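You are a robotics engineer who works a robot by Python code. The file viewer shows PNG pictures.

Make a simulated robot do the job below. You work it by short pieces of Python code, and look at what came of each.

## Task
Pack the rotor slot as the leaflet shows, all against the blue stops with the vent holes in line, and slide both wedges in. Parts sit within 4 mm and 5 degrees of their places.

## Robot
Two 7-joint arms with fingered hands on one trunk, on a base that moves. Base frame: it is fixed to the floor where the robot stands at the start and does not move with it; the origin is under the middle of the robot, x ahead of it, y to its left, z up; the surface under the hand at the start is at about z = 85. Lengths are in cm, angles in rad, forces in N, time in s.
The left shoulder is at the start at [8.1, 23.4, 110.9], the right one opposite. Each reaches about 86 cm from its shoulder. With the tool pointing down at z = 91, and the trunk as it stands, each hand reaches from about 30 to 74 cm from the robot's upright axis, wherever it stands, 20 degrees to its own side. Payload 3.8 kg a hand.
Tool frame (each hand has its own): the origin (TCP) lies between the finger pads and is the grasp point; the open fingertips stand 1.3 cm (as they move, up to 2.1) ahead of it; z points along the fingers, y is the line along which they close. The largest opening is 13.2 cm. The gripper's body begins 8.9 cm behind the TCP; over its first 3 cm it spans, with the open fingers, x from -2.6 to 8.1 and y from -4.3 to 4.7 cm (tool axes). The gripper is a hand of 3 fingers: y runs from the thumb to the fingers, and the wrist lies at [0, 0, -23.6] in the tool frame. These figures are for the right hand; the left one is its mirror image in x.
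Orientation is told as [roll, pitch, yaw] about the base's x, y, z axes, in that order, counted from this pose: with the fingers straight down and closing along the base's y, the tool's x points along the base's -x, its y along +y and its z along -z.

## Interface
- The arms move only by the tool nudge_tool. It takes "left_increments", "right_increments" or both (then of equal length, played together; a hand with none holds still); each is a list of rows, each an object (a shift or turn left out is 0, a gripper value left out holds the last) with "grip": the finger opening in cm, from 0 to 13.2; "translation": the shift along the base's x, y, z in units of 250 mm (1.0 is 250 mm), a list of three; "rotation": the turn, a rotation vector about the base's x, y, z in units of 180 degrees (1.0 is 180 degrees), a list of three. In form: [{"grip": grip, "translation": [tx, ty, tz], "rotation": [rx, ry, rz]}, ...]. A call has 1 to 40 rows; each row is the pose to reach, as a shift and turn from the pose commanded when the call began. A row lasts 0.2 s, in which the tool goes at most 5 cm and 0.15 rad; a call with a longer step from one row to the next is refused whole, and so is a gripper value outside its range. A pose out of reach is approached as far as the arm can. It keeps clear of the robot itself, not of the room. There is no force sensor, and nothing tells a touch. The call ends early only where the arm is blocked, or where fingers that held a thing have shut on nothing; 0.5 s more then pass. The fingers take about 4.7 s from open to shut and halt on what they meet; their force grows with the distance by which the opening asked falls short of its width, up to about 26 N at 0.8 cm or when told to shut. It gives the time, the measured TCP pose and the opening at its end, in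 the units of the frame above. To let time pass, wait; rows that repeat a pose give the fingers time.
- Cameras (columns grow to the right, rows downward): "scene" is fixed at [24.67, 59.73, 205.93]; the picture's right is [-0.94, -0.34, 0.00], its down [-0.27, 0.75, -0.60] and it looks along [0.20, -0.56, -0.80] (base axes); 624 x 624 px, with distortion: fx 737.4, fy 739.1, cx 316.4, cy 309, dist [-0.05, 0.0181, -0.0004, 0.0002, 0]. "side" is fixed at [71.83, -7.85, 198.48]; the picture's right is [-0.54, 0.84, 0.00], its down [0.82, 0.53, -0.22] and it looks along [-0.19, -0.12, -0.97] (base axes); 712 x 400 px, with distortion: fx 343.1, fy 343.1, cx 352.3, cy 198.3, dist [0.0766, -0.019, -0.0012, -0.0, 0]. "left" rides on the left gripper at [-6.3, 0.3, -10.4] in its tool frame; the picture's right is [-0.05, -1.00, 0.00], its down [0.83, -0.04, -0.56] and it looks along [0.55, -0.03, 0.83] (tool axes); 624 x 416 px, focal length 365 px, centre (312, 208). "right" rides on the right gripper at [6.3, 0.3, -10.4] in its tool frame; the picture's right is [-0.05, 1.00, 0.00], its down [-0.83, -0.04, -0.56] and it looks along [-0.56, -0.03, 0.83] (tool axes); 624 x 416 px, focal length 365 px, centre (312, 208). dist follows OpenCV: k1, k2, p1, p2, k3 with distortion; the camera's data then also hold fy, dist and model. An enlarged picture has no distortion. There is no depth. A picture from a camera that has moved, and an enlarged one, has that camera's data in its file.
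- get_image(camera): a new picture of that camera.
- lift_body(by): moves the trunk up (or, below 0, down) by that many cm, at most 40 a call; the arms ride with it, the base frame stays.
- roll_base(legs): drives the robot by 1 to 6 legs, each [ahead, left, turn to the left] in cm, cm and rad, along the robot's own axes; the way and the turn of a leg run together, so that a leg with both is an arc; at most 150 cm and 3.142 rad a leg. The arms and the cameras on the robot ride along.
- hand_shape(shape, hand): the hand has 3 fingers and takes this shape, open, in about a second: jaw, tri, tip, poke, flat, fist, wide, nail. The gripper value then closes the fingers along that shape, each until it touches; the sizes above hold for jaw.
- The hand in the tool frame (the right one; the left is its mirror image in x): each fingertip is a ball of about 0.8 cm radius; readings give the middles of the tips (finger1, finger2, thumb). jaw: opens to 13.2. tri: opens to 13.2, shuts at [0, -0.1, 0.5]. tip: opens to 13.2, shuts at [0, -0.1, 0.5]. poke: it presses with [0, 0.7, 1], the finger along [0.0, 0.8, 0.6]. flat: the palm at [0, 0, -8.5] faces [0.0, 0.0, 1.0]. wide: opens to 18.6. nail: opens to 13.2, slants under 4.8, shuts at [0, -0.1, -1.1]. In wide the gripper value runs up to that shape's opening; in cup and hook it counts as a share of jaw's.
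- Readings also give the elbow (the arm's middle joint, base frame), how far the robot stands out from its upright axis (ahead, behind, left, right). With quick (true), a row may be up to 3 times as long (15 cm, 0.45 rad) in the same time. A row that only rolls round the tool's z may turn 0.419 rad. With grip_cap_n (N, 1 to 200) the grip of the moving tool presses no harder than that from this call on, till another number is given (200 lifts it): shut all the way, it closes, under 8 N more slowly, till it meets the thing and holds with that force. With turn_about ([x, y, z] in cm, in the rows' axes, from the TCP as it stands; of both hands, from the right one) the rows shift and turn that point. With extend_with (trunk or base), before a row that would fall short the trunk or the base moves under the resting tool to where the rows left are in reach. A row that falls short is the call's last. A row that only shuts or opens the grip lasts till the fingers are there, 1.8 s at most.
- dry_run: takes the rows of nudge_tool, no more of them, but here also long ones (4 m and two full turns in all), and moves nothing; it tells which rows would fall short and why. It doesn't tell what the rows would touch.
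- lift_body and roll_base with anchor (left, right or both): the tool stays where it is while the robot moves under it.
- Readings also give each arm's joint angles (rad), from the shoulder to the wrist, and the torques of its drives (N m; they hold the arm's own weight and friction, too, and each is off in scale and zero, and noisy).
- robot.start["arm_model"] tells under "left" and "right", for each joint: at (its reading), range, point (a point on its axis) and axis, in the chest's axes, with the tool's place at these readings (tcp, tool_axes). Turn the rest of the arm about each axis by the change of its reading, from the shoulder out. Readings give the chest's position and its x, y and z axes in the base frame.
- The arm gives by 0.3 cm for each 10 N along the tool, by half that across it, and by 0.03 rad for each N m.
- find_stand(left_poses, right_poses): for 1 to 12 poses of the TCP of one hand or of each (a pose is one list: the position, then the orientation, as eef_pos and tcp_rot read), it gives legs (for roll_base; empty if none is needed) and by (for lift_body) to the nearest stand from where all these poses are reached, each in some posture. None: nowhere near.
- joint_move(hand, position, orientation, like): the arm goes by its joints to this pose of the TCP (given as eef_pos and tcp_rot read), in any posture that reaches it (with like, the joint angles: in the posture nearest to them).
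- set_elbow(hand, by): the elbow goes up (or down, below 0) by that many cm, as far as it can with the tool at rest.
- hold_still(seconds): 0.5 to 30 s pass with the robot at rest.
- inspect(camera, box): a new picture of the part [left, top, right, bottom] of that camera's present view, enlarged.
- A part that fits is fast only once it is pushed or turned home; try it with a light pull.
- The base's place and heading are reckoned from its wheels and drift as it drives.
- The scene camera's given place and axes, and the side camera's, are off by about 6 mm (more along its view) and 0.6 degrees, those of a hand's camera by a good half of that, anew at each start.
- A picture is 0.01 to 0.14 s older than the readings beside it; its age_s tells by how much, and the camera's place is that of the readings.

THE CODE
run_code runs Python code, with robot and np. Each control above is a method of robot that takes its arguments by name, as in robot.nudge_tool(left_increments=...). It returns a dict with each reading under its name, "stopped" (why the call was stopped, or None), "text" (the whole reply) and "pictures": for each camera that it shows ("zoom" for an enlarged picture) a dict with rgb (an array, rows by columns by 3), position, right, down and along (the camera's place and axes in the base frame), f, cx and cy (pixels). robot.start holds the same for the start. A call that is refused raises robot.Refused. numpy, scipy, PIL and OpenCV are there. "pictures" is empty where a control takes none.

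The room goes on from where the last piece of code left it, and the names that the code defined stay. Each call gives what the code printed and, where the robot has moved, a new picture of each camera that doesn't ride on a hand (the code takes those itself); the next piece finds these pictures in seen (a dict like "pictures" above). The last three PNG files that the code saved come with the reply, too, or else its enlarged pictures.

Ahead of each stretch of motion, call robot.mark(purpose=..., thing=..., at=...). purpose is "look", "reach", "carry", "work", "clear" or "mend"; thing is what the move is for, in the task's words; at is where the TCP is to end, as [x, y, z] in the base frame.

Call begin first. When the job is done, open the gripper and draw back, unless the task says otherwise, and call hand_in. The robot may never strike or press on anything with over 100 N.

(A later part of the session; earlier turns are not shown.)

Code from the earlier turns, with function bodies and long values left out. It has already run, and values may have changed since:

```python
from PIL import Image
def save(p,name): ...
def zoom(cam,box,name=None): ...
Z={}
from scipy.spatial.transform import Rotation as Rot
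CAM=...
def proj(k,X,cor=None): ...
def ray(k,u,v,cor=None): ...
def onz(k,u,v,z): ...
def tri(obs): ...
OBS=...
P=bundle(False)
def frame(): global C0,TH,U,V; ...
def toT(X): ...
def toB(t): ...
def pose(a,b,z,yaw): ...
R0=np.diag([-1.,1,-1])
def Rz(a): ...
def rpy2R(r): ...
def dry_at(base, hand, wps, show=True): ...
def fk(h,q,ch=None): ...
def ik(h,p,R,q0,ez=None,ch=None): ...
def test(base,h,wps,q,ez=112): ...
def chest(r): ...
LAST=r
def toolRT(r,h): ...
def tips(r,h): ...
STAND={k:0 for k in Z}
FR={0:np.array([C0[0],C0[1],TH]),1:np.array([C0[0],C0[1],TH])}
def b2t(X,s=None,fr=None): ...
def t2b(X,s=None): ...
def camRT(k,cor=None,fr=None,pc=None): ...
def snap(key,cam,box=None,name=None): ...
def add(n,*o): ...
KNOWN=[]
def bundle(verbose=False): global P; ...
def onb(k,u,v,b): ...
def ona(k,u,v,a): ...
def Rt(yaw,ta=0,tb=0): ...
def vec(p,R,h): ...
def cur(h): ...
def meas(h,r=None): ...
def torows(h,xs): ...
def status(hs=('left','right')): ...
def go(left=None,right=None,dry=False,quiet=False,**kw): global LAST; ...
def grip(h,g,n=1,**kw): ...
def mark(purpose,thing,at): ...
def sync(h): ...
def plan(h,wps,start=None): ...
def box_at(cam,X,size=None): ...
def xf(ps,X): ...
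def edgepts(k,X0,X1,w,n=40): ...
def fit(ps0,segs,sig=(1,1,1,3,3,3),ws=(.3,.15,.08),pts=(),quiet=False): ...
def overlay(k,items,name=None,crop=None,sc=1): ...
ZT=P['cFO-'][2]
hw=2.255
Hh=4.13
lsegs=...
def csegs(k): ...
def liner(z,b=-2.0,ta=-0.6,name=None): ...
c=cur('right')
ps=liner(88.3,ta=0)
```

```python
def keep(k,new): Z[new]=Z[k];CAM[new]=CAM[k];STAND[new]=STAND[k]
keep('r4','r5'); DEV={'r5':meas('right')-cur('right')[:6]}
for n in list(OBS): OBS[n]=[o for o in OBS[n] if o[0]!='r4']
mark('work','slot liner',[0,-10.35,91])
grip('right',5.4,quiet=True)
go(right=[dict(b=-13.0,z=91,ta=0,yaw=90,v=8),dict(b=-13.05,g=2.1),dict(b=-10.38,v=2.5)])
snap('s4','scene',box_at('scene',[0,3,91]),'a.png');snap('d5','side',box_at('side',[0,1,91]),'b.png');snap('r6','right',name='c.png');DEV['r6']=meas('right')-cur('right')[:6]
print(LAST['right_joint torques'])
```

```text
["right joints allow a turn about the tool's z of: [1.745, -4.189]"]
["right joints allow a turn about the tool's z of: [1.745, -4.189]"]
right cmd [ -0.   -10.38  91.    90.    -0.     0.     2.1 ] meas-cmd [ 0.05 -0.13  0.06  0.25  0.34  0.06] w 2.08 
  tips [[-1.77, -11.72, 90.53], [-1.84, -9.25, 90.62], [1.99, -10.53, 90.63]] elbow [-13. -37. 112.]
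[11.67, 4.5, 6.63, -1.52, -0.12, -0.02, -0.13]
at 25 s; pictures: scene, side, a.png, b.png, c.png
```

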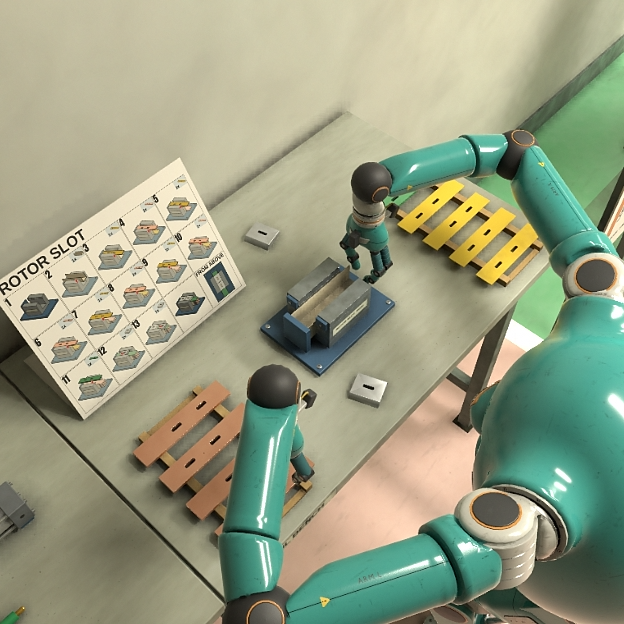

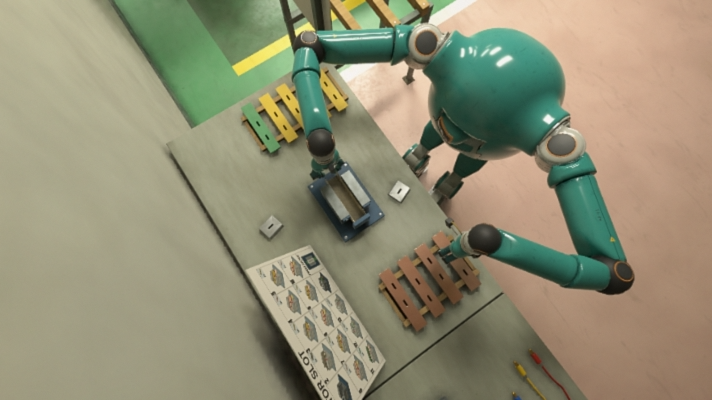

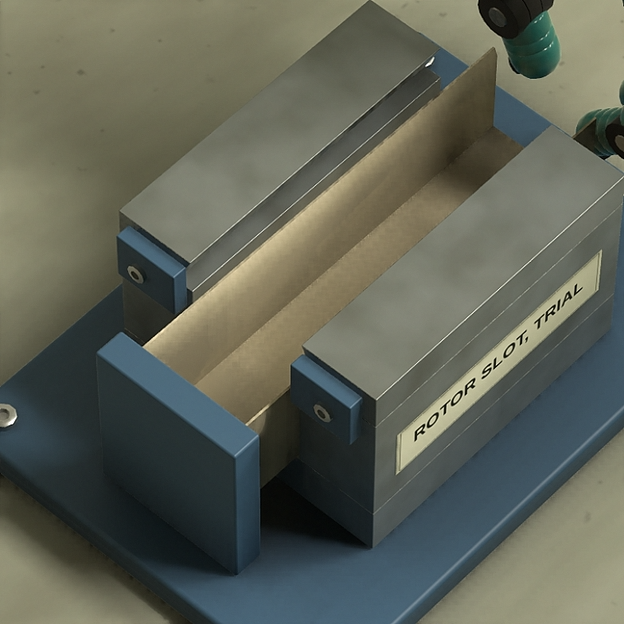

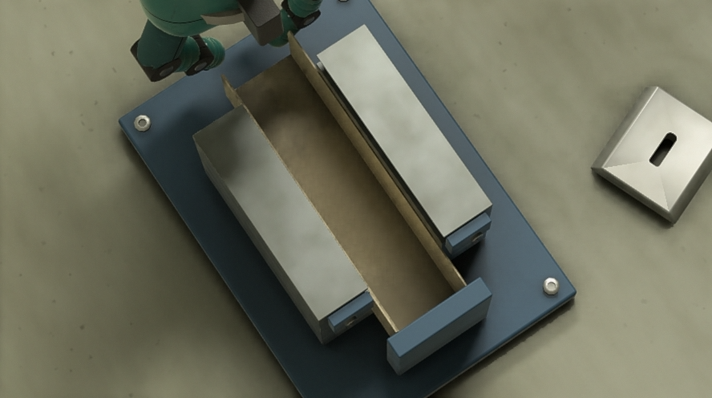

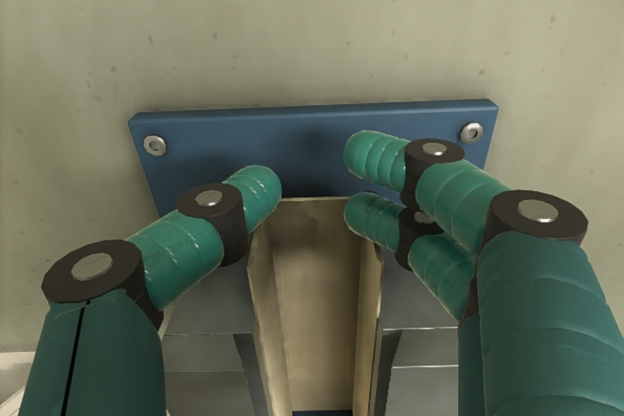

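```python
print(tri([('s4',495,47),('d5',222,77)]),ona('s4',495,47,2.25),onz('d5',222,77,92.4),onz('d5',288,31,92.4),onz('d5',291,53,88.36))
add('scrB',('r4x',191,66.5)) if False else None
add('scrB',('r5',145.5,102.5),('r6',155,145.5));add('scrA',('r5',476.5,90.5),('r6',471.5,132.5))
add('cFI-',('r5',248,329),('r6',255,371.5));add('cNI-',('r5',385,323),('r6',383,367))
DEV.update({'r2':np.array([-0.11,0.17,0.03,0.05,-0.06,0.17]),'r3':np.array([0.07,-0.06,0.1,0.03,0.17,0.11]),'l2':np.array([-0.14,-0.04,0.02,0.04,-0.17,0.11])})
for k in('r2a','r2b','r2c','r2d'): DEV[k]=DEV['r2']
DEV['r6']=DEV['r6']*0.5
RAW={}
def use_cmd(k,f=1.):
    p=RAW.setdefault(k,dict(Z[k])); d=DEV[k]*f; th=FR[STAND[k]][2]; q=dict(p)
    Rc=np.stack([p['right'],p['down'],p['along']],1); sx=1 if CAM[k]=='right' else -1
    Rm=np.array([[-0.05,sx*1.,0],[-0.83*sx,-0.04,-0.56],[-0.56*sx,-0.03,0.83]]).T
    off=Rc@Rm.T@np.array([6.3*sx,0.3,-10.4]); dR=Rot.from_rotvec(-Rz(th)@np.radians([d[4],d[5],d[3]])).as_matrix()
    q['position']=p['position']-off+dR@off-Rz(th)@d[:3]
    for a in('right','down','along'): q[a]=dR@p[a]
    Z[k]=q
KN0=list(KNOWN)
def handres():
    e=[(proj(k,P[n])-[u,v])*np.linalg.norm(P[n]-camRT(k)[1])/Z[k]['f'] for n in P for k,u,v in OBS[n] if k in DEV]; return np.sqrt(np.mean(np.square(e)))
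for f in (0,1,0.6):
    for k in DEV: use_cmd(k,f)
    KNOWN=[(k,s,X-f*Rz(FR[1][2])@DEV['r2'][:3],u,v,sg) for k,s,X,u,v,sg in KN0]
    bundle(); print('==== f',f,handres())
```

```text
[ 2.19 -8.48 92.42] [ 2.25 -8.67 92.26] [ 2.23 -8.41 92.4 ] [-2.16 -8.57 92.4 ] [-2.13 -8.58 88.36]
scrD [-6.9  10.39 86.41] [('l1', 0.19)]
linNT+ [13.2  -1.92 89.18] [('lin', 0.13)]
cFI- [ 2.32 -5.95 94.45] [('fix', 0.11), ('r5', 0.28), ('r6', 0.33)]
cFO+ [ 5.5   6.   94.42] [('fix', 0.11)]
cNI- [-2.31 -5.95 94.42] [('fix', 0.13), ('s_fix', 0.1), ('r5', 0.2), ('r6', 0.26)]
known [('s_h', [0.9, 1.5]), ('s_h', [0.1, 2.0]), ('s_h', [-2.5, -1.3]), ('d_h', [4.0, 2.8]), ('d_h', [0.3, -0.2]), ('r2', [1.8, -1.8]), ('r2', [2.7, 2.1]), ('r2', [-0.6, 2.2])]
side [ 0.36 -0.24  0.06] [ 0.19 -0.2  -0.21]
scene [-0.22  0.11  0.76] [0.01 0.36 0.29]
left [ 0.03 -0.04 -0.45] [ 0.14  0.17 -0.19]
right [-0.01 -0.01  0.07] [ 0.19  0.27 -0.38]
0 [ 51.46 -23.59] -22.95
1 [ 51.6  -23.49] -22.64
==== f 0 0.08008227308054508
scrA [ -6.9  -10.41  86.43] [('r5', 0.12)]
scrB [  6.9  -10.4   86.42] [('r2d', 0.12), ('r1', 0.14)]
scrD [-6.91 10.39 86.42] [('l1', 0.28)]
w1h [-16.73   7.5   86.41] [('l1', 0.1)]
w2h [25.29 -6.57 86.41] [('r1', 0.16)]
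linFT- [ 17.58 -18.99  89.2 ] [('r2a', 0.14), ('r3', 0.14)]
linNT- [ 13.13 -18.97  89.2 ] [('r3', 0.1)]
linNT+ [13.27 -1.91 89.19] [('lin', 0.11)]
linNB- [ 13.12 -18.95  85.06] [('r3', 0.13)]
cFO- [ 5.49 -6.   94.46] [('fix', 0.1)]
cFI- [ 2.33 -5.96 94.49] [('fix', 0.11), ('r5', 0.41), ('r6', 0.37)]
cFO+ [ 5.5   6.   94.46] [('fix', 0.12)]
cNI- [-2.33 -5.96 94.45] [('fix', 0.11), ('r6', 0.26)]
c3h- [-4.04 34.52 87.36] [('cop', 0.11)]
y2h- [-10.96 -39.56  86.71] [('r0', 0.13)]
c1h- [-18.08  34.37  87.35] [('cop', 0.1)]
known [('s_h', [2.0, 1.0]), ('s_h', [1.4, 1.6]), ('s_h', [-1.4, -0.5]), ('d_h', [3.0, 2.0]), ('d_h', [0.2, -0.6]), ('r2', [3.7, -1.6]), ('r2', [4.4, 2.0]), ('r2', [3.0, 2.7])]
side [ 0.27 -0.35 -0.13] [ 0.11 -0.19 -0.15]
scene [-0.16  0.04  0.55] [0.01 0.3  0.38]
left [ 0.01 -0.04 -0.57] [ 0.25  0.22 -0.25]
right [-0.13 -0.05  0.01] [ 0.04  0.39 -0.26]
0 [ 51.56 -23.62] -23.05
1 [ 51.71 -23.57] -22.83
==== f 1 0.10610438863736754
scrB [  6.9  -10.4   86.41] [('r1', 0.11)]
scrD [-6.9  10.39 86.42] [('l1', 0.24)]
w2h [25.26 -6.57 86.4 ] [('r1', 0.11)]
linNT+ [13.24 -1.91 89.19] [('lin', 0.12)]
cFO- [ 5.48 -5.99 94.45] [('fix', 0.1)]
cFI- [ 2.33 -5.96 94.47] [('fix', 0.11), ('r5', 0.36), ('r6', 0.35)]
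cFO+ [ 5.5   6.   94.44] [('fix', 0.12)]
cNI- [-2.32 -5.96 94.44] [('fix', 0.12), ('r5', 0.13), ('r6', 0.26)]
c3h- [-4.03 34.51 87.35] [('cop', 0.1)]
y2h- [-10.97 -39.54  86.71] [('r0', 0.11)]
known [('s_h', [1.6, 1.2]), ('s_h', [1.0, 1.7]), ('s_h', [-1.8, -0.8]), ('d_h', [3.5, 2.3]), ('d_h', [0.3, -0.4]), ('r2', [3.1, -1.6]), ('r2', [3.8, 2.0]), ('r2', [1.6, 2.6])]
side [ 0.3  -0.3  -0.05] [ 0.14 -0.2  -0.17]
scene [-0.19  0.06  0.63] [0.01 0.32 0.34]
left [ 0.02 -0.04 -0.53] [ 0.2   0.2  -0.23]
right [-0.09 -0.03  0.04] [ 0.1   0.35 -0.31]
0 [ 51.52 -23.61] -23.01
1 [ 51.67 -23.54] -22.76
==== f 0.6 0.09050495061738835
at 25 s; pictures: none, as the robot has not moved
```

```python
for n in('cFI-','cNI-'): OBS[n]=[o for o in OBS[n] if o[0] not in('r5','r6')]
OBS['scrD']=[o for o in OBS['scrD'] if o[0]!='l1']
for k in DEV: use_cmd(k,0.25)
KNOWN=[(k,s,X-0.25*Rz(FR[1][2])@DEV['r2'][:3],u,v,sg) for k,s,X,u,v,sg in KN0]
bundle(); ZT=P['cFO-'][2]
for n in P:
    if n[0] in 'yg' or n[:2] in('c1','c2','c3','c4'): print(n,P[n],end='; ')
snap('s4','scene',box_at('scene',[-19,-37,86]),'a.png');snap('d5','side',box_at('side',[-18,-38,86]),'b.png');snap('l3','left',[270,30,420,130],'c.png')
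```

```text
w1h [-16.72   7.51  86.39] [('l1', 0.12)]
linNT+ [13.21 -1.91 89.18] [('lin', 0.13)]
cFO+ [ 5.5   6.   94.42] [('fix', 0.12)]
known [('s_h', [1.1, 1.6]), ('s_h', [0.4, 2.2]), ('s_h', [-2.3, -0.9]), ('d_h', [4.1, 2.7]), ('d_h', [0.6, -0.2]), ('r2', [2.9, -1.4]), ('r2', [3.6, 2.4]), ('r2', [0.2, 2.6])]
side [ 0.25 -0.29  0.01] [ 0.17 -0.15 -0.21]
scene [-0.13  0.03  0.66] [-0.02  0.32  0.29]
left [ 0.02 -0.05 -0.45] [ 0.11  0.15 -0.19]
right [-0.05 -0.03  0.07] [ 0.15  0.32 -0.37]
0 [ 51.47 -23.59] -22.96
1 [ 51.63 -23.53] -22.71
y1h+ [-17.96 -33.51  86.73]; y1h- [-17.96 -39.51  86.72]; gh+ [ 10.02 -33.46  87.34]; gh- [ 10.03 -39.48  87.34]; c4h- [ 2.94 31.46 87.34]; c4h+ [ 2.95 37.47 87.34]; c3h- [-4.04 34.51 87.34]; c3h+ [-4.03 40.48 87.34]; c2h+ [-11.03  37.45  87.34]; c1N- [-19.95  25.96  87.34]; y2h- [-10.98 -39.51  86.72]; y2h+ [-10.92 -33.5   86.72]; y3h- [ -3.96 -42.53  86.72]; y3h+ [ -3.98 -36.54  86.72]; y4h- [  3.06 -39.51  86.72]; y4h+ [  3.01 -33.49  86.73]; c1h- [-18.03  34.39  87.34]; c1h+ [-18.02  40.46  87.34]; c2h- [-11.02  31.43  87.34];
at 25 s; pictures: a.png, b.png, c.png
```

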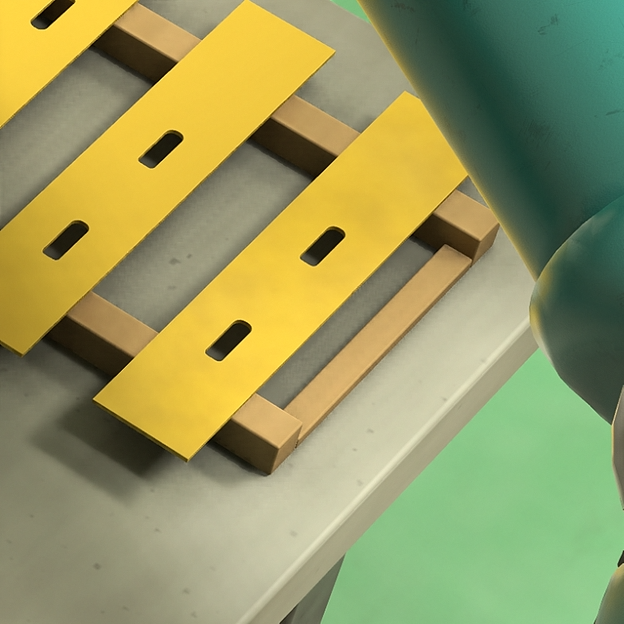

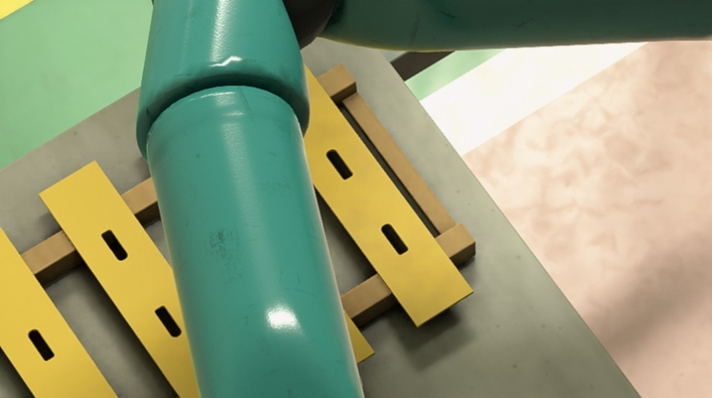

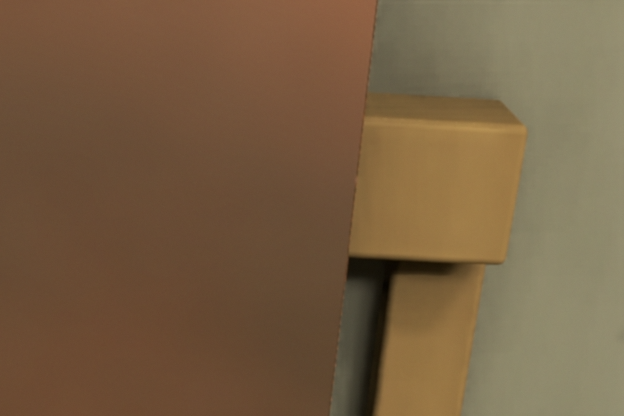

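```python
print(onb('s4',446,243,-43.75),onb('s4',472,260,-43.75),[onz('s4',u,v,86.55) for u,v in[(480,240),(499,222),(302,423),(278,446)]])
snap('ob1','side',[270,0,450,100],'a.png');snap('ob2','scene',[520,160,624,264],'b.png')
ch=chest(LAST)
for ez in(105,112,120,126):
    q=np.array(LAST['right_joint angles'])
    for s in np.linspace(0,1,6):
        q,e,el=ik('right',t2b(np.array([0,-10.4,91])*(1-s)+s*np.array([-18,-41.5,87.1])),Rz(FR[1][2])@Rt(90),q,ez,ch)
    print(q,round(e,2),b2t(el))
```

```text
[-20.79 -43.75  85.51] [-21.91 -43.75  85.44] [array([-21.93, -43.75,  86.55]), array([-21.97, -44.96,  86.55]), array([-21.93, -32.24,  86.55]), array([-21.88, -30.81,  86.55])]
[-0.41  1.25  0.96  2.23 -1.61  1.77  0.54] 0.0 [-44.6  -53.89 104.99]
[ 2.36  2.51 -2.05  2.27 -1.58  1.53  0.46] 0.0 [-45.92 -52.13 111.98]
[ 1.85  2.42 -1.75  2.28 -1.43  1.24  0.44] 0.0 [-44.78 -51.03 120.  ]
[ 1.36  2.42 -1.43  2.28 -1.28  1.    0.39] 0.0 [-42.7  -48.54 126.04]
at 25 s; pictures: a.png, b.png
```

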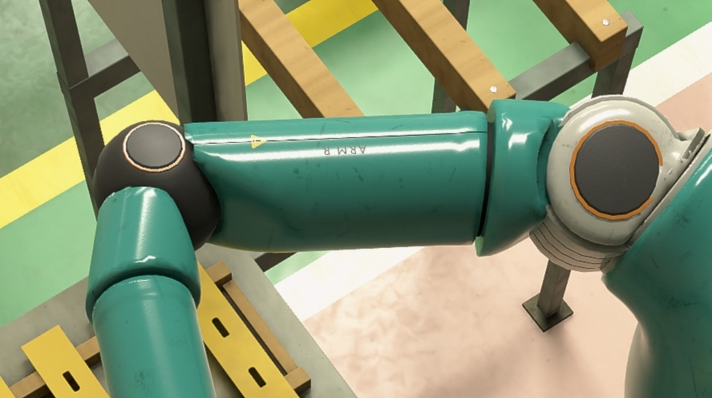

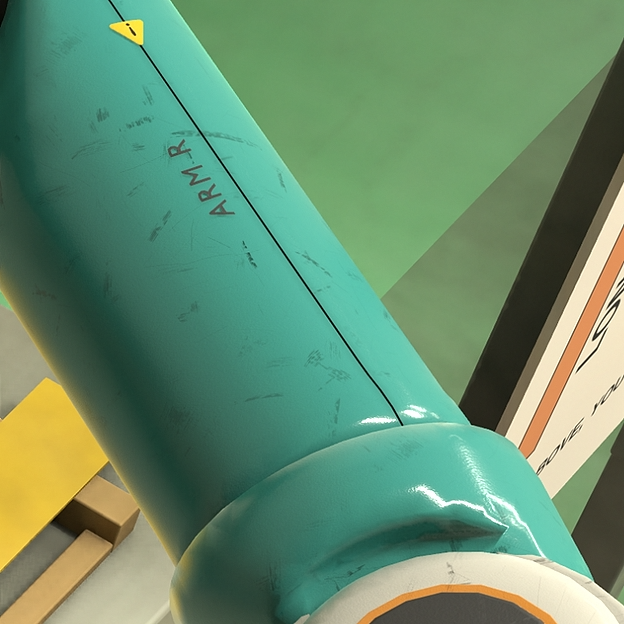

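```python
def vline(o1,o2):
    t1,d1=ray(*o1);t2,d2=ray(*o2); s=np.linalg.solve(np.stack([d1[:2],-d2[:2]],1),(t2-t1)[:2]); return t1+s[0]*d1,t2+s[1]*d2
print('post',vline(('ob2',590,150),('ob1',186,30)))
print('sign edge',vline(('ob2',600,225),('ob1',242,60)))
print('post2',vline(('ob2',590,150),('ob1',62,30)))
for a in(-29,-31,-33): print(a,'sign low edge',ona('ob2',556,496,a),ona('ob2',622,422,a),ona('ob1',110,2,a),ona('ob1',172,105,a))
print('wood',[[onb('ob1',u,v,-60) for u,v in[(605,22),(493,90)]]])
```

```text
post (array([-28.16, -59.05,  98.43]), array([-28.16, -59.05,  97.65]))
sign edge (array([-30.65, -54.06, 100.06]), array([-30.65, -54.06,  97.29]))
post2 (array([-23.87, -77.77,  82.43]), array([-23.87, -77.77,  83.  ]))
-29 sign low edge [-29.   -75.94  66.85] [-29.   -81.67  66.91] [-29.   -76.56  84.52] [-29.   -66.04  80.81]
-31 sign low edge [-31.   -65.74  76.81] [-31.   -71.06  76.86] [-31.   -81.36  78.99] [-31.   -70.33  75.1 ]
-33 sign low edge [-33.   -55.53  86.76] [-33.   -60.44  86.81] [-33.   -86.15  73.46] [-33.   -74.62  69.39]
wood [[array([-82.32, -60.  ,  63.84]), array([-66.42, -60.  ,  63.61])]]
at 25 s; pictures: none, as the robot has not moved
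```

```python
for ez in(105,110,115,120,125):
    q=np.array(LAST['right_joint angles'])
    for s in np.linspace(0,1,6):
        q,e,el=ik('right',t2b(np.array([0,-10.4,91])*(1-s)+s*np.array([3,-41.5,87.1])),Rz(FR[1][2])@Rt(90),q,ez,ch)
    el=b2t(el);print(q,round(e,2),el,np.hypot(el[0]+31,el[1]+55))
print(b2t(fk('right',LAST['right_joint angles'],ch)[2]),b2t(LAST['right_elbow']))
print('elbow size',np.linalg.norm(onz('ob1',95,180,112)-onz('ob1',220,190,112)),np.linalg.norm(onz('ob1',330,117,112)-onz('ob1',330,250,112)))
```

```text
[ 0.69  1.45 -0.02  1.49 -1.73  1.78  0.35] 0.0 [-25.45 -48.7  105.01] 8.395661680316362
[ 0.76  1.62 -0.28  1.5  -1.54  1.59  0.36] 0.0 [-25.88 -49.22 110.01] 7.724625563922134
[ 1.16  1.77 -0.89  1.52 -1.36  1.41  0.34] 0.0 [-25.73 -48.57 115.04] 8.311714486100131
[ 2.33  1.77 -2.24  1.52 -1.23  1.22  0.29] 0.0 [-24.95 -46.82 119.94] 10.176770551058922
[ 2.54  1.73 -2.52  1.51 -1.17  1.17  0.26] 0.0 [-24.57 -46.07 121.35] 11.002253203518984
[[-45.1  -15.01 108.99]
 [-41.01 -20.44 110.15]
 [-33.23 -26.16 110.56]
 [-13.33 -37.14 111.87]
 [ -7.2  -29.36 112.95]
 [  0.   -10.54 114.8 ]
 [ -0.   -10.5  109.31]] [-13.47 -37.06 111.7 ]
elbow size 9.061328745425655 10.936497139122764
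at 25 s; pictures: none, as the robot has not moved
```

```python
mark('reach','first yellow strip',[3,-41.5,87.1])
W=[dict(b=-13,z=91.5,v=10,r=1.5),dict(a=3,b=-40,z=91,g=4.9)]
assert go(right=W+[dict(b=-41.5,z=87.1)],dry=True)
go(right=W);print(LAST['right_joint angles'],b2t(LAST['right_elbow']))
def ssegs(k,t,ends='fr',sides='fn',b0=-10,b1=10):
    L=[]
    if 'f' in sides: L.append(((2,b0,0),(2,b1,0)))
    if 'n' in sides: L.append(((-2,b0,0),(-2,b1,0)))
    if 'f' in ends: L.append(((-2,10,0),(2,10,0)))
    if 'r' in ends: L.append(((-2,-10,0),(2,-10,0)))
    return [(k,a,b) for a,b in L]
def hsegs(k,bs=(4.5,-1.5)): return [(k,(s*.31,b-.6,0),(s*.31,b+.6,0)) for b in bs for s in(1,-1)]
snap('r7','right');DEV['r7']=meas('right')-cur('right')[:6]
sg=ssegs('r7',.15,'f');ps=fit([3.02,-38,86.72,0,0,0],sg,sig=(1,1,.001,2,.001,.001));overlay('r7',[(ps,sg+hsegs('r7'))],'a.png')
```

```text
13 rows: ['every row is in reach']
["right joints allow a turn about the tool's z of: [2.618, -3.316]"]
right cmd [  3.  -40.   91.   89.9  -0.    0.    4.9] meas-cmd [-0.19 -0.16  0.2   0.25 -0.23  0.17] w 4.82 
  tips [[-0.48, -41.35, 90.57], [-0.4, -38.91, 90.63], [6.12, -40.13, 90.85]] elbow [-26. -48. 117.]
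[1.398, 1.799, -1.031, 1.552, -1.339, 1.489, 0.374] [-25.83 -48.29 116.58]
pose [  3.06 -37.81  86.72  -0.09   0.    -0.  ] [('r7', 36, -0.02), ('r7', 36, 0.02), ('r7', 40, -0.0)]
at 27 s; pictures: scene, side, a.png
```

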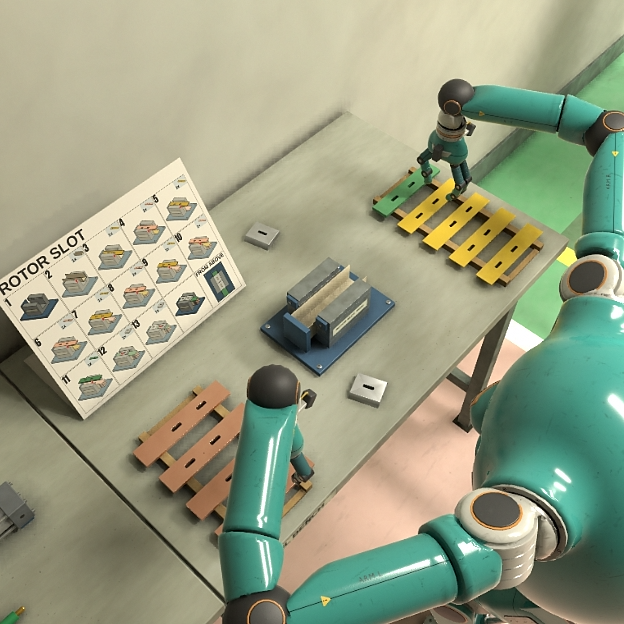

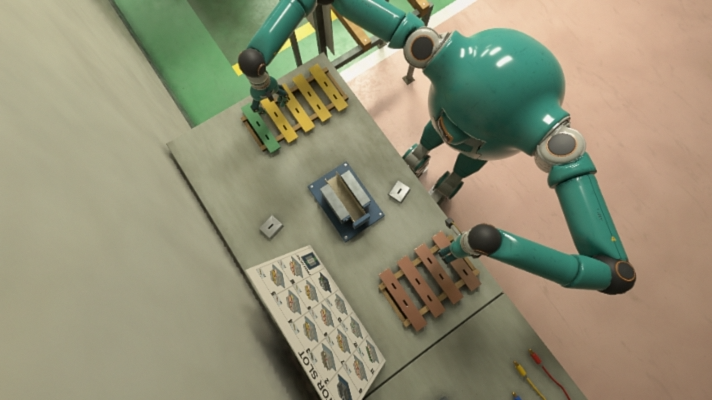

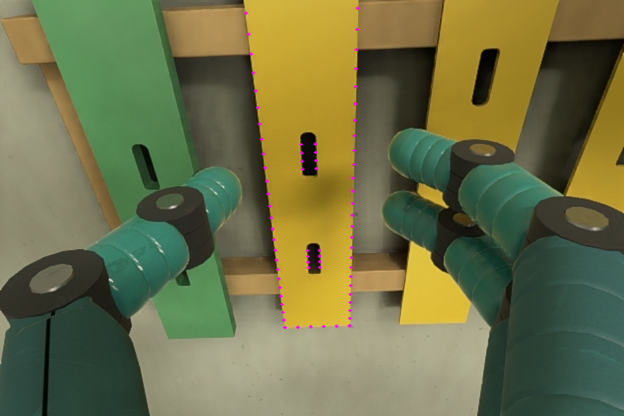

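```python
tp=b2t(tips(LAST,'right'))
print('thumb',onb('r7',170,201,tp[2,1]-0.95)-tp[2],onb('r7',52,278,tp[2,1]-1.1)-tp[2],'finger',onb('r7',482,149.5,tp[0,1]-0.95)-tp[0],onb('r7',598,218,tp[0,1]-1.1)-tp[0])
print(onz('r7',400,47,86.55),onz('r7',400,3,86.55),onz('r7',210,55,86.55))
```

```text
thumb [ 0.65 -0.95  2.13] [ 2.04 -1.1   5.22] finger [-1.03 -0.95  2.46] [-1.74 -1.1   5.73]
[ -0.64 -43.64  86.55] [ -0.5  -45.11  86.55] [  6.65 -43.66  86.55]
at 27 s; pictures: none, as the robot has not moved
```

```python
go(right=[dict(a=3.1,b=-41.3,z=88.6,v=8,r=1),dict(z=87.05,v=4)])
tp=b2t(tips(LAST,'right'))
assert abs((tp[0,0]+tp[1,0])/4+tp[2,0]/2-3.03)<0.25 and abs(tp[:2,2].mean()-86.62)<0.2
grip('right',3.1,grip_cap_n=14)
snap('r7','right',name='a.png');snap('s4','scene',box_at('scene',[3,-38,87]),'b.png')
```

```text
["right joints allow a turn about the tool's z of: [2.618, -3.316]"]
right cmd [  3.1  -41.3   87.05  89.9   -0.     0.     4.9 ] meas-cmd [-0.14  0.02  0.2   0.25 -0.23  0.06] w 4.86 
  tips [[-0.33, -42.47, 86.62], [-0.24, -40.03, 86.68], [6.27, -41.24, 86.91]] elbow [-25. -48. 116.]
["right joints allow a turn about the tool's z of: [2.618, -3.316]"]
right cmd [  3.1  -41.3   87.05  89.9   -0.     0.     3.1 ] meas-cmd [-0.14  0.01  0.2   0.25 -0.23  0.06] w 3.62 
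  tips [[0.32, -42.56, 86.72], [0.3, -40.14, 86.74], [5.54, -41.38, 86.84]] elbow [-25. -48. 116.]
at 30 s; pictures: scene, side, a.png, b.png
```

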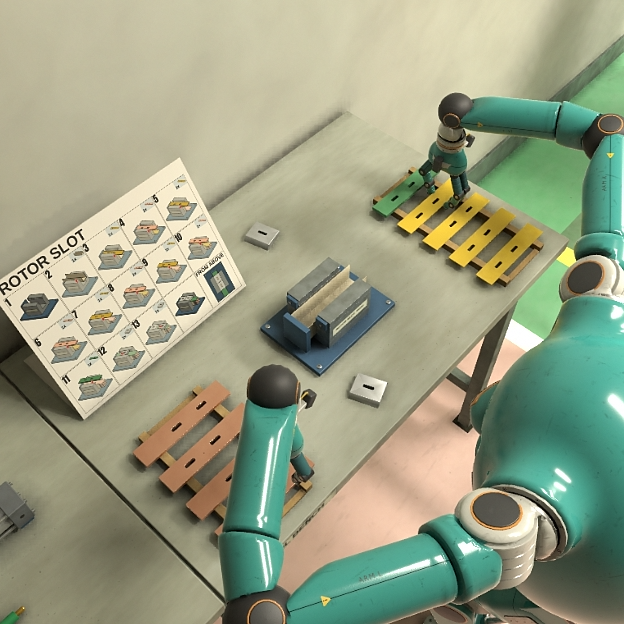

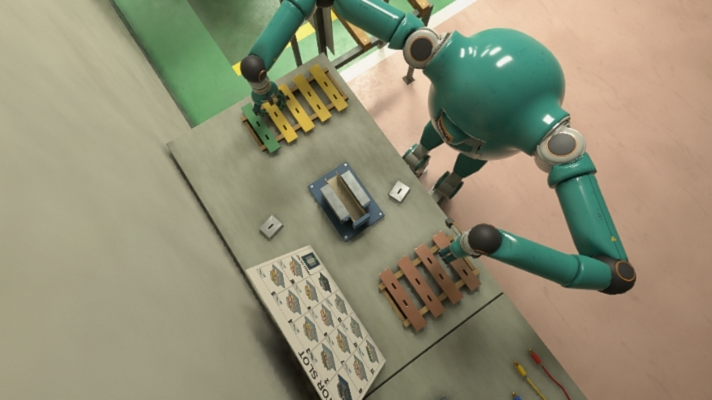

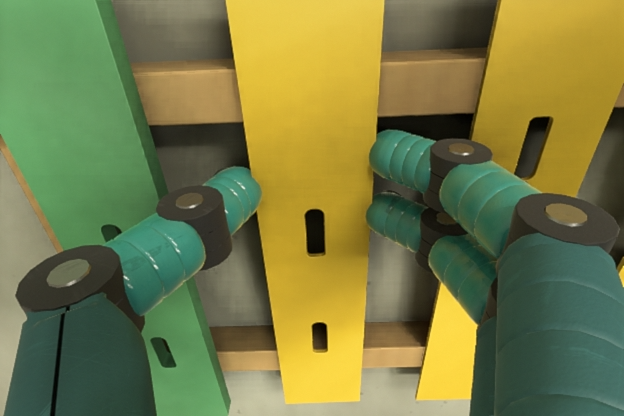

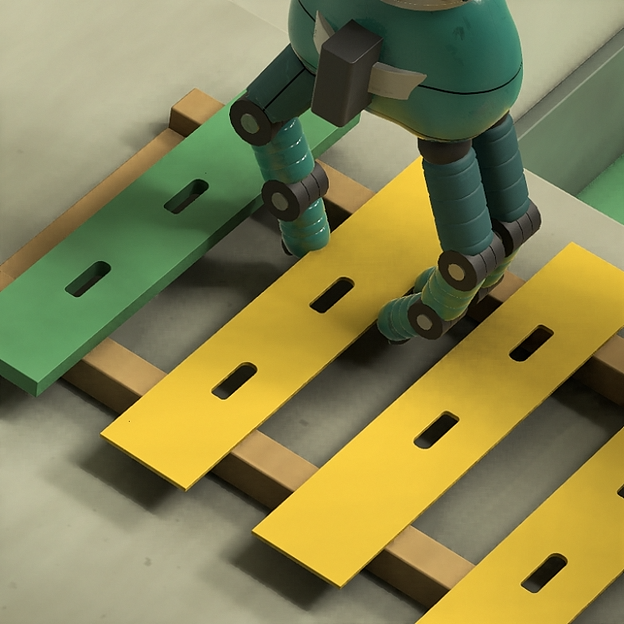

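```python
mark('carry','first yellow strip',[0,-10.7,88.9])
go(right=[dict(z=90.5,v=5,r=1.5),dict(a=0,b=-27,z=96.3,r=4,v=16),dict(b=-10.7,z=95.6,v=14)])
def strip_pose(h,d,t,z=None,ps0=None,show=True):
    m=meas(h); ps0=[m[0],m[1]+d,m[2]-0.5+t/2 if z is None else z,0,0,0] if ps0 is None else ps0
    snap('s4','scene',box_at('scene',[0,ps0[1]+2,ps0[2]]));snap('d5','side',box_at('side',[0,ps0[1]+2,ps0[2]],1.1));snap('hc',h)
    sh=ssegs('hc',t,'f')+hsegs('hc'); ph=fit(ps0,sh,sig=(1,2,2,4,6,1),ws=(.6,.25,.1),quiet=True)
    sg=ssegs('s4',t,'r' if t>.3 else 'fr','f' if t>.3 else 'fn')+ssegs('d5',t,'r' if t>.3 else 'fr','n' if t>.3 else 'fn')+hsegs('s4')+hsegs('d5')
    ps=fit(ph,sg,sig=(1,1,.5,3,1.5,.5),ws=(.3,.15,.08))
    print('hand cam',ph)
    im=[overlay(k,[(ps,ssegs(k,t)+hsegs(k))]) for k in('s4','d5')]
    if show: Image.fromarray(im[0]).save('a.png');Image.fromarray(im[1]).save('b.png');overlay('hc',[(ph,sh)],'c.png')
    return ps,ph
ps,ph=strip_pose('right',3.3,.15)
```

```text
["right joints allow a turn about the tool's z of: [1.745, -4.189]"]
right cmd [ -0.  -10.7  95.6  89.9  -0.    0.    3.1] meas-cmd [-0.03  0.18  0.07  0.19 -0.11  0.17] w 3.63 
  tips [[-2.68, -11.78, 95.14], [-2.69, -9.36, 95.17], [2.55, -10.61, 95.25]] elbow [-13. -37. 114.]
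pose [-0.07 -7.35 95.25 -0.15 -1.22 -1.02] [('s4', 37, -0.02), ('s4', 29, -0.02), ('s4', 40, 0.01), ('s4', 5, -0.01), ('d5', 32, -0.0), ('d5', 28, 0.02), ('d5', 40, -0.0), ('d5', 20, -0.01), ('s4', 40, -0.05), ('s4', 40, 0.02), ('s4', 40, 0.0), ('s4', 40, 0.01), ('d5', 40, -0.02), ('d5', 40, 0.04), ('d5', 40, -0.04), ('d5', 40, 0.02)]
hand cam [-0.07 -7.55 95.46 -0.24 -0.85 -0.4 ]
at 34 s; pictures: scene, side, a.png, b.png, c.png
```

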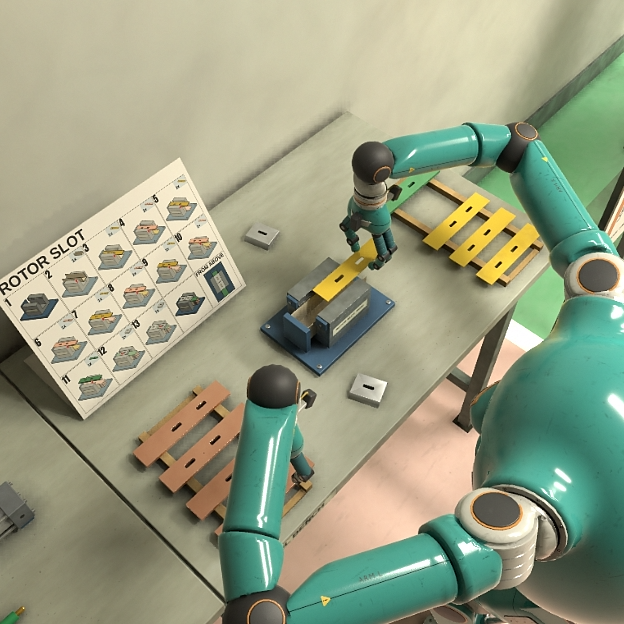

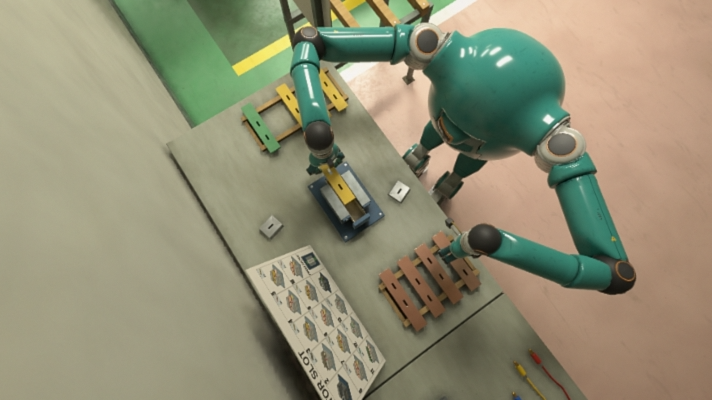

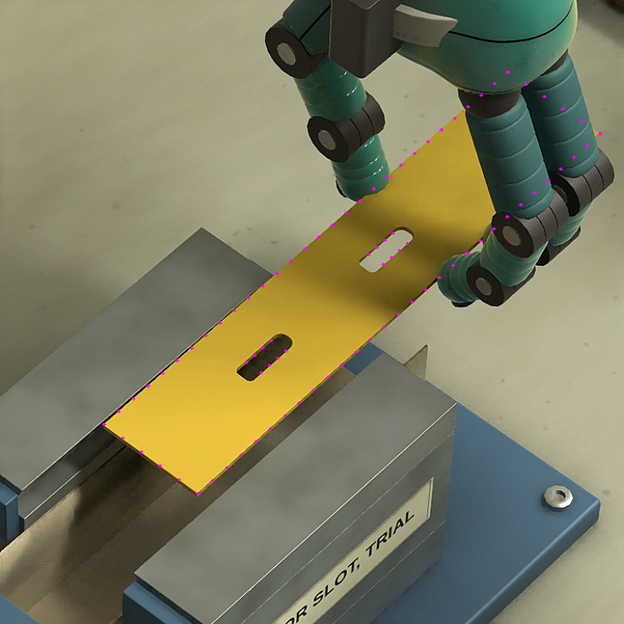

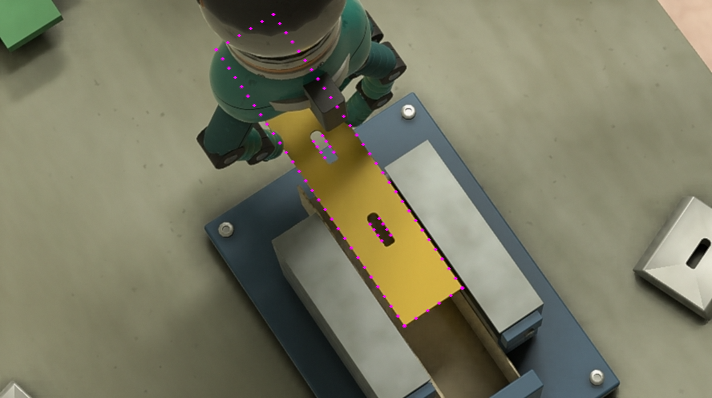

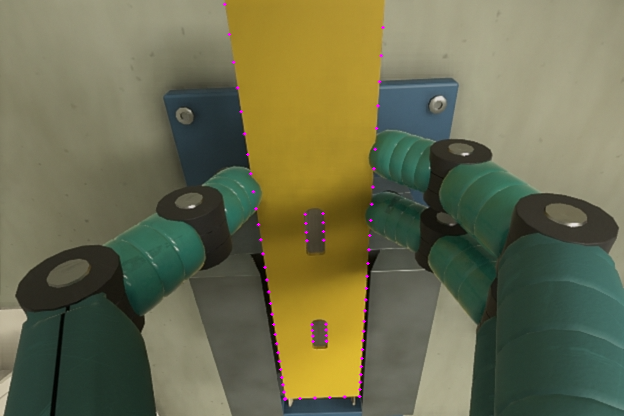

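```python
def hsegs(k,bs=(4.5,-1.5)): return [(k,(s*.35,b-.6,0),(s*.35,b+.6,0)) for b in bs for s in(1,-1)]
c=cur('right')
go(right=[dict(a=c[0]+0.06,b=-10.8,yaw=c[3]+0.18,ta=0.6,z=c[2]-1.5,v=4),dict(z=c[2]-6.68,v=3.5)])
ps,ph=strip_pose('right',3.3,.15,show=False);save(Z['hc'],'a.png');save(Z['d5'],'b.png')
```

```text
["right joints allow a turn about the tool's z of: [1.745, -4.189]"]
right cmd [  0.06 -10.8   88.92  90.08   0.6    0.     3.1 ] meas-cmd [ 0.11 -0.14  0.23 -0.05 -0.03  0.17] w 3.63 
  tips [[-2.48, -12.2, 88.61], [-2.49, -9.78, 88.66], [2.75, -11.04, 88.73]] elbow [-14. -37. 111.]
pose [ 0.11 -7.48 88.74 -0.2  -0.7   0.91] [('s4', 36, 0.0), ('s4', 6, -0.01), ('s4', 17, 0.1), ('s4', 2, 0.07), ('d5', 14, 0.03), ('d5', 30, 0.1), ('d5', 39, -0.01), ('d5', 18, 0.06), ('s4', 40, -0.01), ('s4', 0, None), ('s4', 40, 0.0), ('s4', 0, None), ('d5', 40, 0.01), ('d5', 40, -0.02), ('d5', 40, 0.02), ('d5', 40, -0.02)]
hand cam [ 0.17 -7.27 88.62 -0.18 -0.95 -0.66]
at 36 s; pictures: scene, side, a.png, b.png
```

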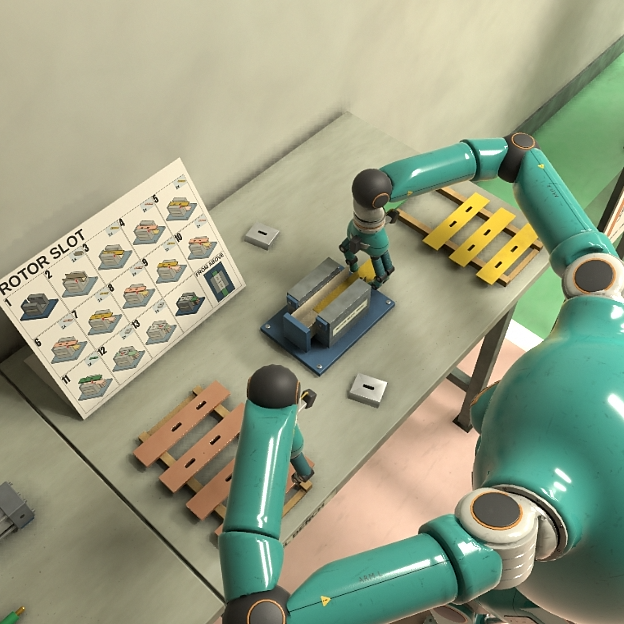

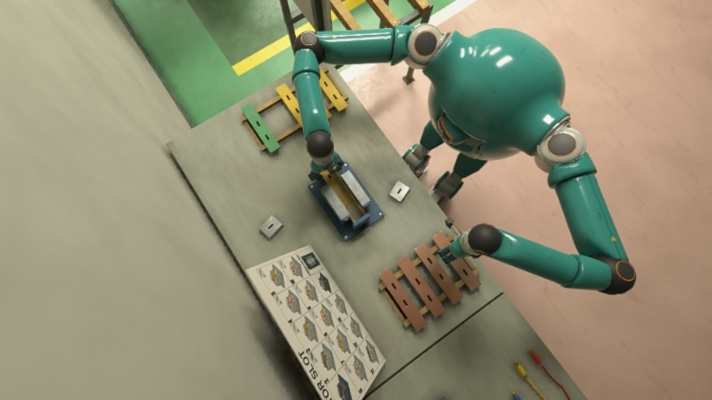

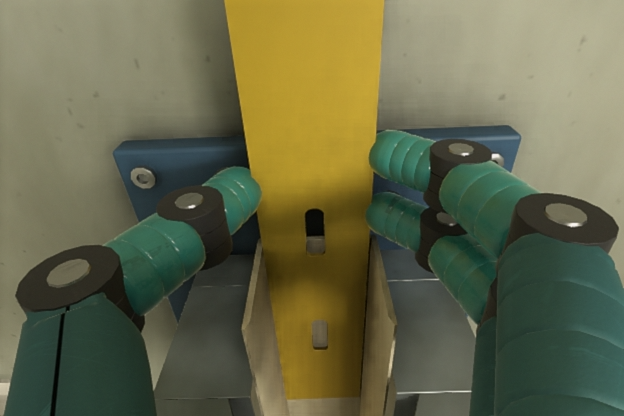

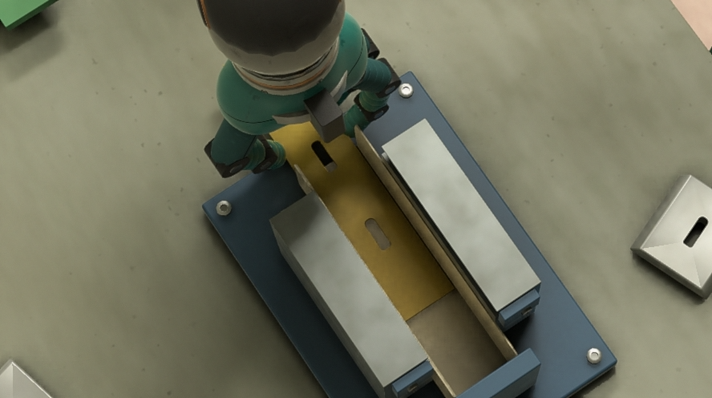

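```python
c=cur('right')
go(right=[dict(a=c[0]-0.08,z=c[2]-0.1,v=1),dict(g=4.9)],quiet=True)
mark('work','first yellow strip',[3.1,-13.4,88.85])
go(right=[dict(b=-20.4,ta=0,yaw=90,z=88.85,v=10,r=0.5),dict(a=3.1,v=8,r=0.5),dict(b=-14.5,v=5),dict(b=-13.38,v=2)])
def look_home(h,ztop,names=('a.png','b.png')):
    snap('s4','scene',box_at('scene',[0,-1,90]));snap('d5','side',box_at('side',[0,0,90]));snap('hc',h)
    sg=[(k,(-.15,b+s*1.0,0),(.15,b+s*1.0,0)) for k in('d5',) for b in(4.5,-1.5) for s in(1,-1)]+hsegs('d5')+ssegs('d5',0,'r','')
    ps=fit([0,-1.5,ztop,0,0,0],sg,sig=(1,2,.001,1,.001,.001),ws=(.4,.2,.1))
    overlay('d5',[(ps,ssegs('d5',0,'r','')+hsegs('d5'))],names[0]);save(Z['hc'],names[1]);return ps
ps=look_home('right',88.5)
```

```text
["right joints allow a turn about the tool's z of: [1.745, -4.189]"]
["right joints allow a turn about the tool's z of: [1.92, -4.014]"]
right cmd [  3.1  -13.38  88.85  90.    -0.     0.     4.9 ] meas-cmd [ 0.09  0.2   0.04 -0.03  0.06  0.06] w 4.92 
  tips [[0.01, -14.35, 88.39], [0.02, -11.96, 88.33], [6.55, -13.13, 88.48]] elbow [-14. -38. 111.]
pose [ 0.05 -1.5  88.5  -0.35 -0.   -0.  ] [('d5', 40, 0.08), ('d5', 40, -0.13), ('d5', 40, 0.05), ('d5', 40, -0.13), ('d5', 40, 0.01), ('d5', 40, -0.01), ('d5', 40, 0.01), ('d5', 40, -0.0), ('d5', 40, -0.02)]
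at 42 s; pictures: scene, side, a.png, b.png
```

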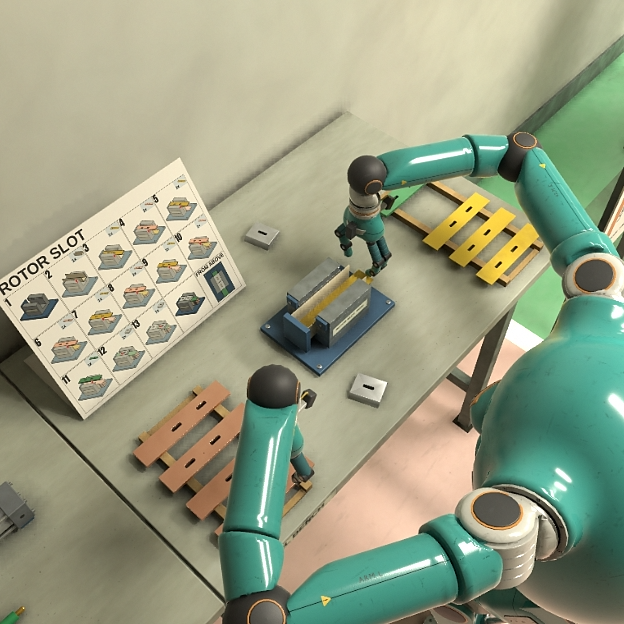

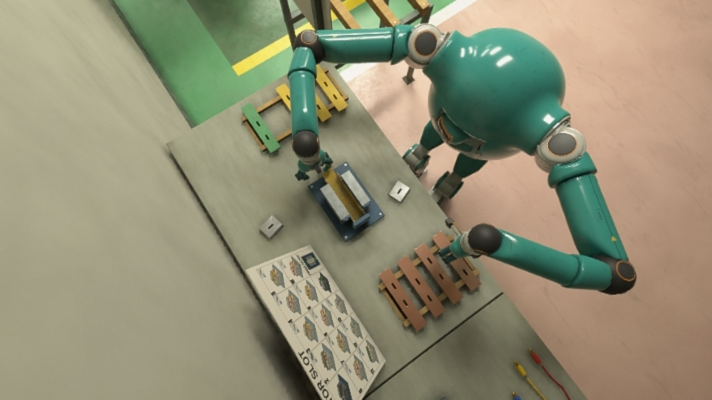

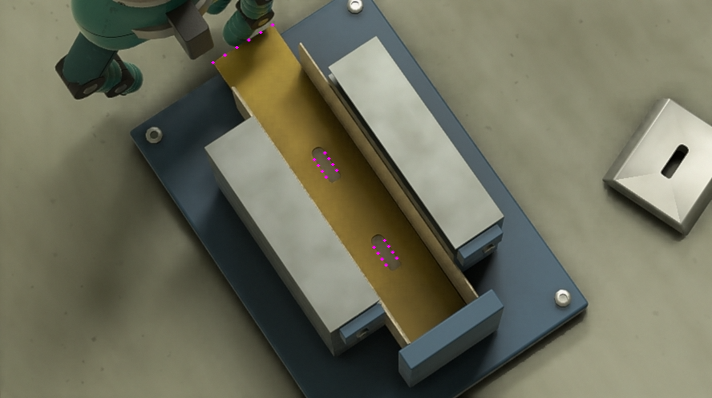

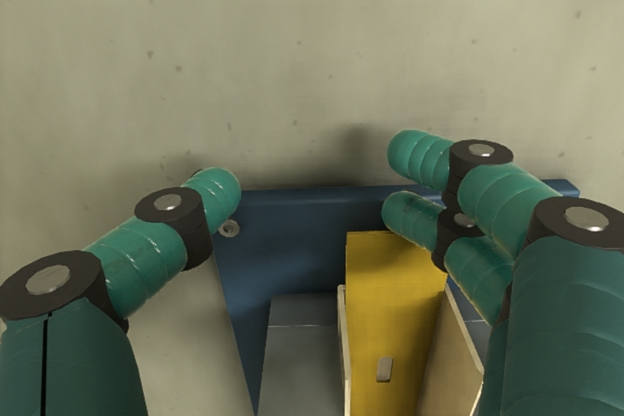

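```python
def test2(base,h,wps,q,ez=112):
    hd=np.radians(base[2]);pp=None
    for w in wps:
        w=np.array(w,float)
        for s in ([1] if pp is None else np.linspace(0,1,5)[1:]):
            a,b,z,yaw=w if pp is None else pp+(w-pp)*s
            q,e,el=ik(h,Rz(-hd)@np.array([a-base[0],b-base[1],z])+[-0.04,-0.26,0],Rz(np.radians(yaw)-hd)@R0,np.array(q),ez+0.4*(z-88))
        pp=w;print(w,q,round(e,2),(Rz(hd)@el+[base[0],base[1],0]).round(0))
B=(-44.3,7.7,7.4)
qr=LAST['right_joint angles']
test2(B,'right',[(0,-10.7,98,90),(-8,10,99,90),(-18,34,94,90),(-18,34,87.4,90),(0,-10.7,89,90),(25.3,-6.5,86.5,194),(25.3,-6.5,92,194),(0,-9,95,180),(0,3,94,180),(-16.8,7.5,86.5,200),(-16.8,7.5,97,200)],qr)
test2(B,'right',[(3,-21,89,90),(10,-40,87,90),(-4,-36,87,270),(-11,-40,87,90),(-18,-40,87,90),(-18,-40,92,90)],qr,108)
test2(B,'left',[(-4,34,88,-90),(0,-10.7,97,-90),(0,-10.7,90,-90),(0,11,90,0),(-11,38,87.4,90),(-11,38,96,90),(3,38,88,90)],LAST['left_joint angles'])
print(b2t(list(LAST['robot x, y, heading'][:2])+[0]),np.degrees(LAST['robot x, y, heading'][2]-FR[1][2]),LAST['chest position'])
```

```text
[  0.  -10.7  98.   90. ] [ 1.77  1.46 -0.95  2.13 -1.28  1.73  1.26] 0.0 [-12. -38. 116.]
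[-8. 10. 99. 90.] [ 2.04  0.8  -1.05  2.06 -1.29  1.75  1.89] 0.0 [ -2. -19. 116.]
[-18.  34.  94.  90.] [ 2.2   0.01 -1.17  1.42 -1.49  1.67  2.01] 0.0 [ -8.   6. 114.]
[-18.   34.   87.4  90. ] [ 2.13 -0.   -1.31  1.44 -1.54  1.54  2.01] 0.0 [ -8.   6. 112.]
[  0.  -10.7  89.   90. ] [ 1.58  1.43 -1.02  2.19 -1.48  1.57  1.27] 0.0 [-12. -39. 112.]
[ 25.3  -6.5  86.5 194. ] [ 1.9   0.81 -1.39  0.84 -1.47  1.52 -1.25] 0.0 [ -1. -20. 111.]
[ 25.3  -6.5  92.  194. ] [ 1.96  0.82 -1.32  0.81 -1.5   1.63 -1.26] 0.0 [ -1. -20. 114.]
[  0.  -9.  95. 180.] [ 1.74  1.4  -1.    2.15 -1.35  1.68 -0.26] 0.0 [-10. -37. 115.]
[  0.   3.  94. 180.] [ 1.91  1.04 -1.15  2.01 -1.41  1.66 -0.02] 0.0 [ -4. -27. 114.]
[-16.8   7.5  86.5 200. ] [ 1.91  0.75 -1.31  2.43 -1.57  1.53  0.3 ] 0.0 [ -1. -18. 111.]
[-16.8   7.5  97.  200. ] [ 2.01  0.77 -1.    2.36 -1.25  1.71  0.29] 0.0 [ -1. -18. 116.]
[  3. -21.  89.  90.] [ 1.03  1.51 -0.43  2.03 -1.54  1.71  0.92] 0.0 [-17. -43. 108.]
[ 10. -40.  87.  90.] [ 0.83  1.52 -0.26  1.42 -1.64  1.68  0.23] 0.0 [-20. -44. 108.]
[ -4. -36.  87. 270.] [-0.12  1.49  0.63  2.01 -1.58  1.67 -2.65] 0.0 [-31. -48. 108.]
[-11. -40.  87.  90.] [-0.5   1.32  0.98  2.12 -1.59  1.67  0.36] 0.0 [-40. -48. 108.]
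[-18. -40.  87.  90.] [-0.7   1.12  1.14  2.29 -1.58  1.67  0.31] 0.0 [-47. -46. 108.]
[-18. -40.  92.  90.] [-0.74  1.16  1.33  2.27 -1.45  1.76  0.32] 0.0 [-47. -47. 110.]
[ -4.  34.  88. -90.] [ 1.68  1.31 -1.13  2.12 -1.51  1.55 -2.07] 0.0 [-21.  59. 112.]
[  0.  -10.7  97.  -90. ] [ 2.26 -0.06 -1.12  0.85 -1.54  1.74 -1.86] 0.0 [-11.  16. 116.]
[  0.  -10.7  90.  -90. ] [ 2.18 -0.06 -1.27  0.92 -1.52  1.59 -1.83] 0.0 [-11.  17. 113.]
[ 0. 11. 90.  0.] [ 1.99  0.63 -1.27  1.73 -1.5   1.59 -0.17] 0.0 [ -8.  40. 113.]
[-11.   38.   87.4  90. ] [ 1.4   1.53 -0.89  2.36 -1.51  1.54  1.07] 0.0 [-28.  62. 112.]
[-11.  38.  96.  90.] [ 1.59  1.56 -0.8   2.31 -1.27  1.69  1.06] 0.0 [-28.  62. 115.]
[ 3. 38. 88. 90.] [ 1.71  1.27 -1.18  1.82 -1.51  1.55  0.82] 0.0 [-19.  58. 112.]
[-54.03   0.91   0.  ] 13.254127834115195 [5.31, -2.51, 109.86]
at 42 s; pictures: none, as the robot has not moved
```

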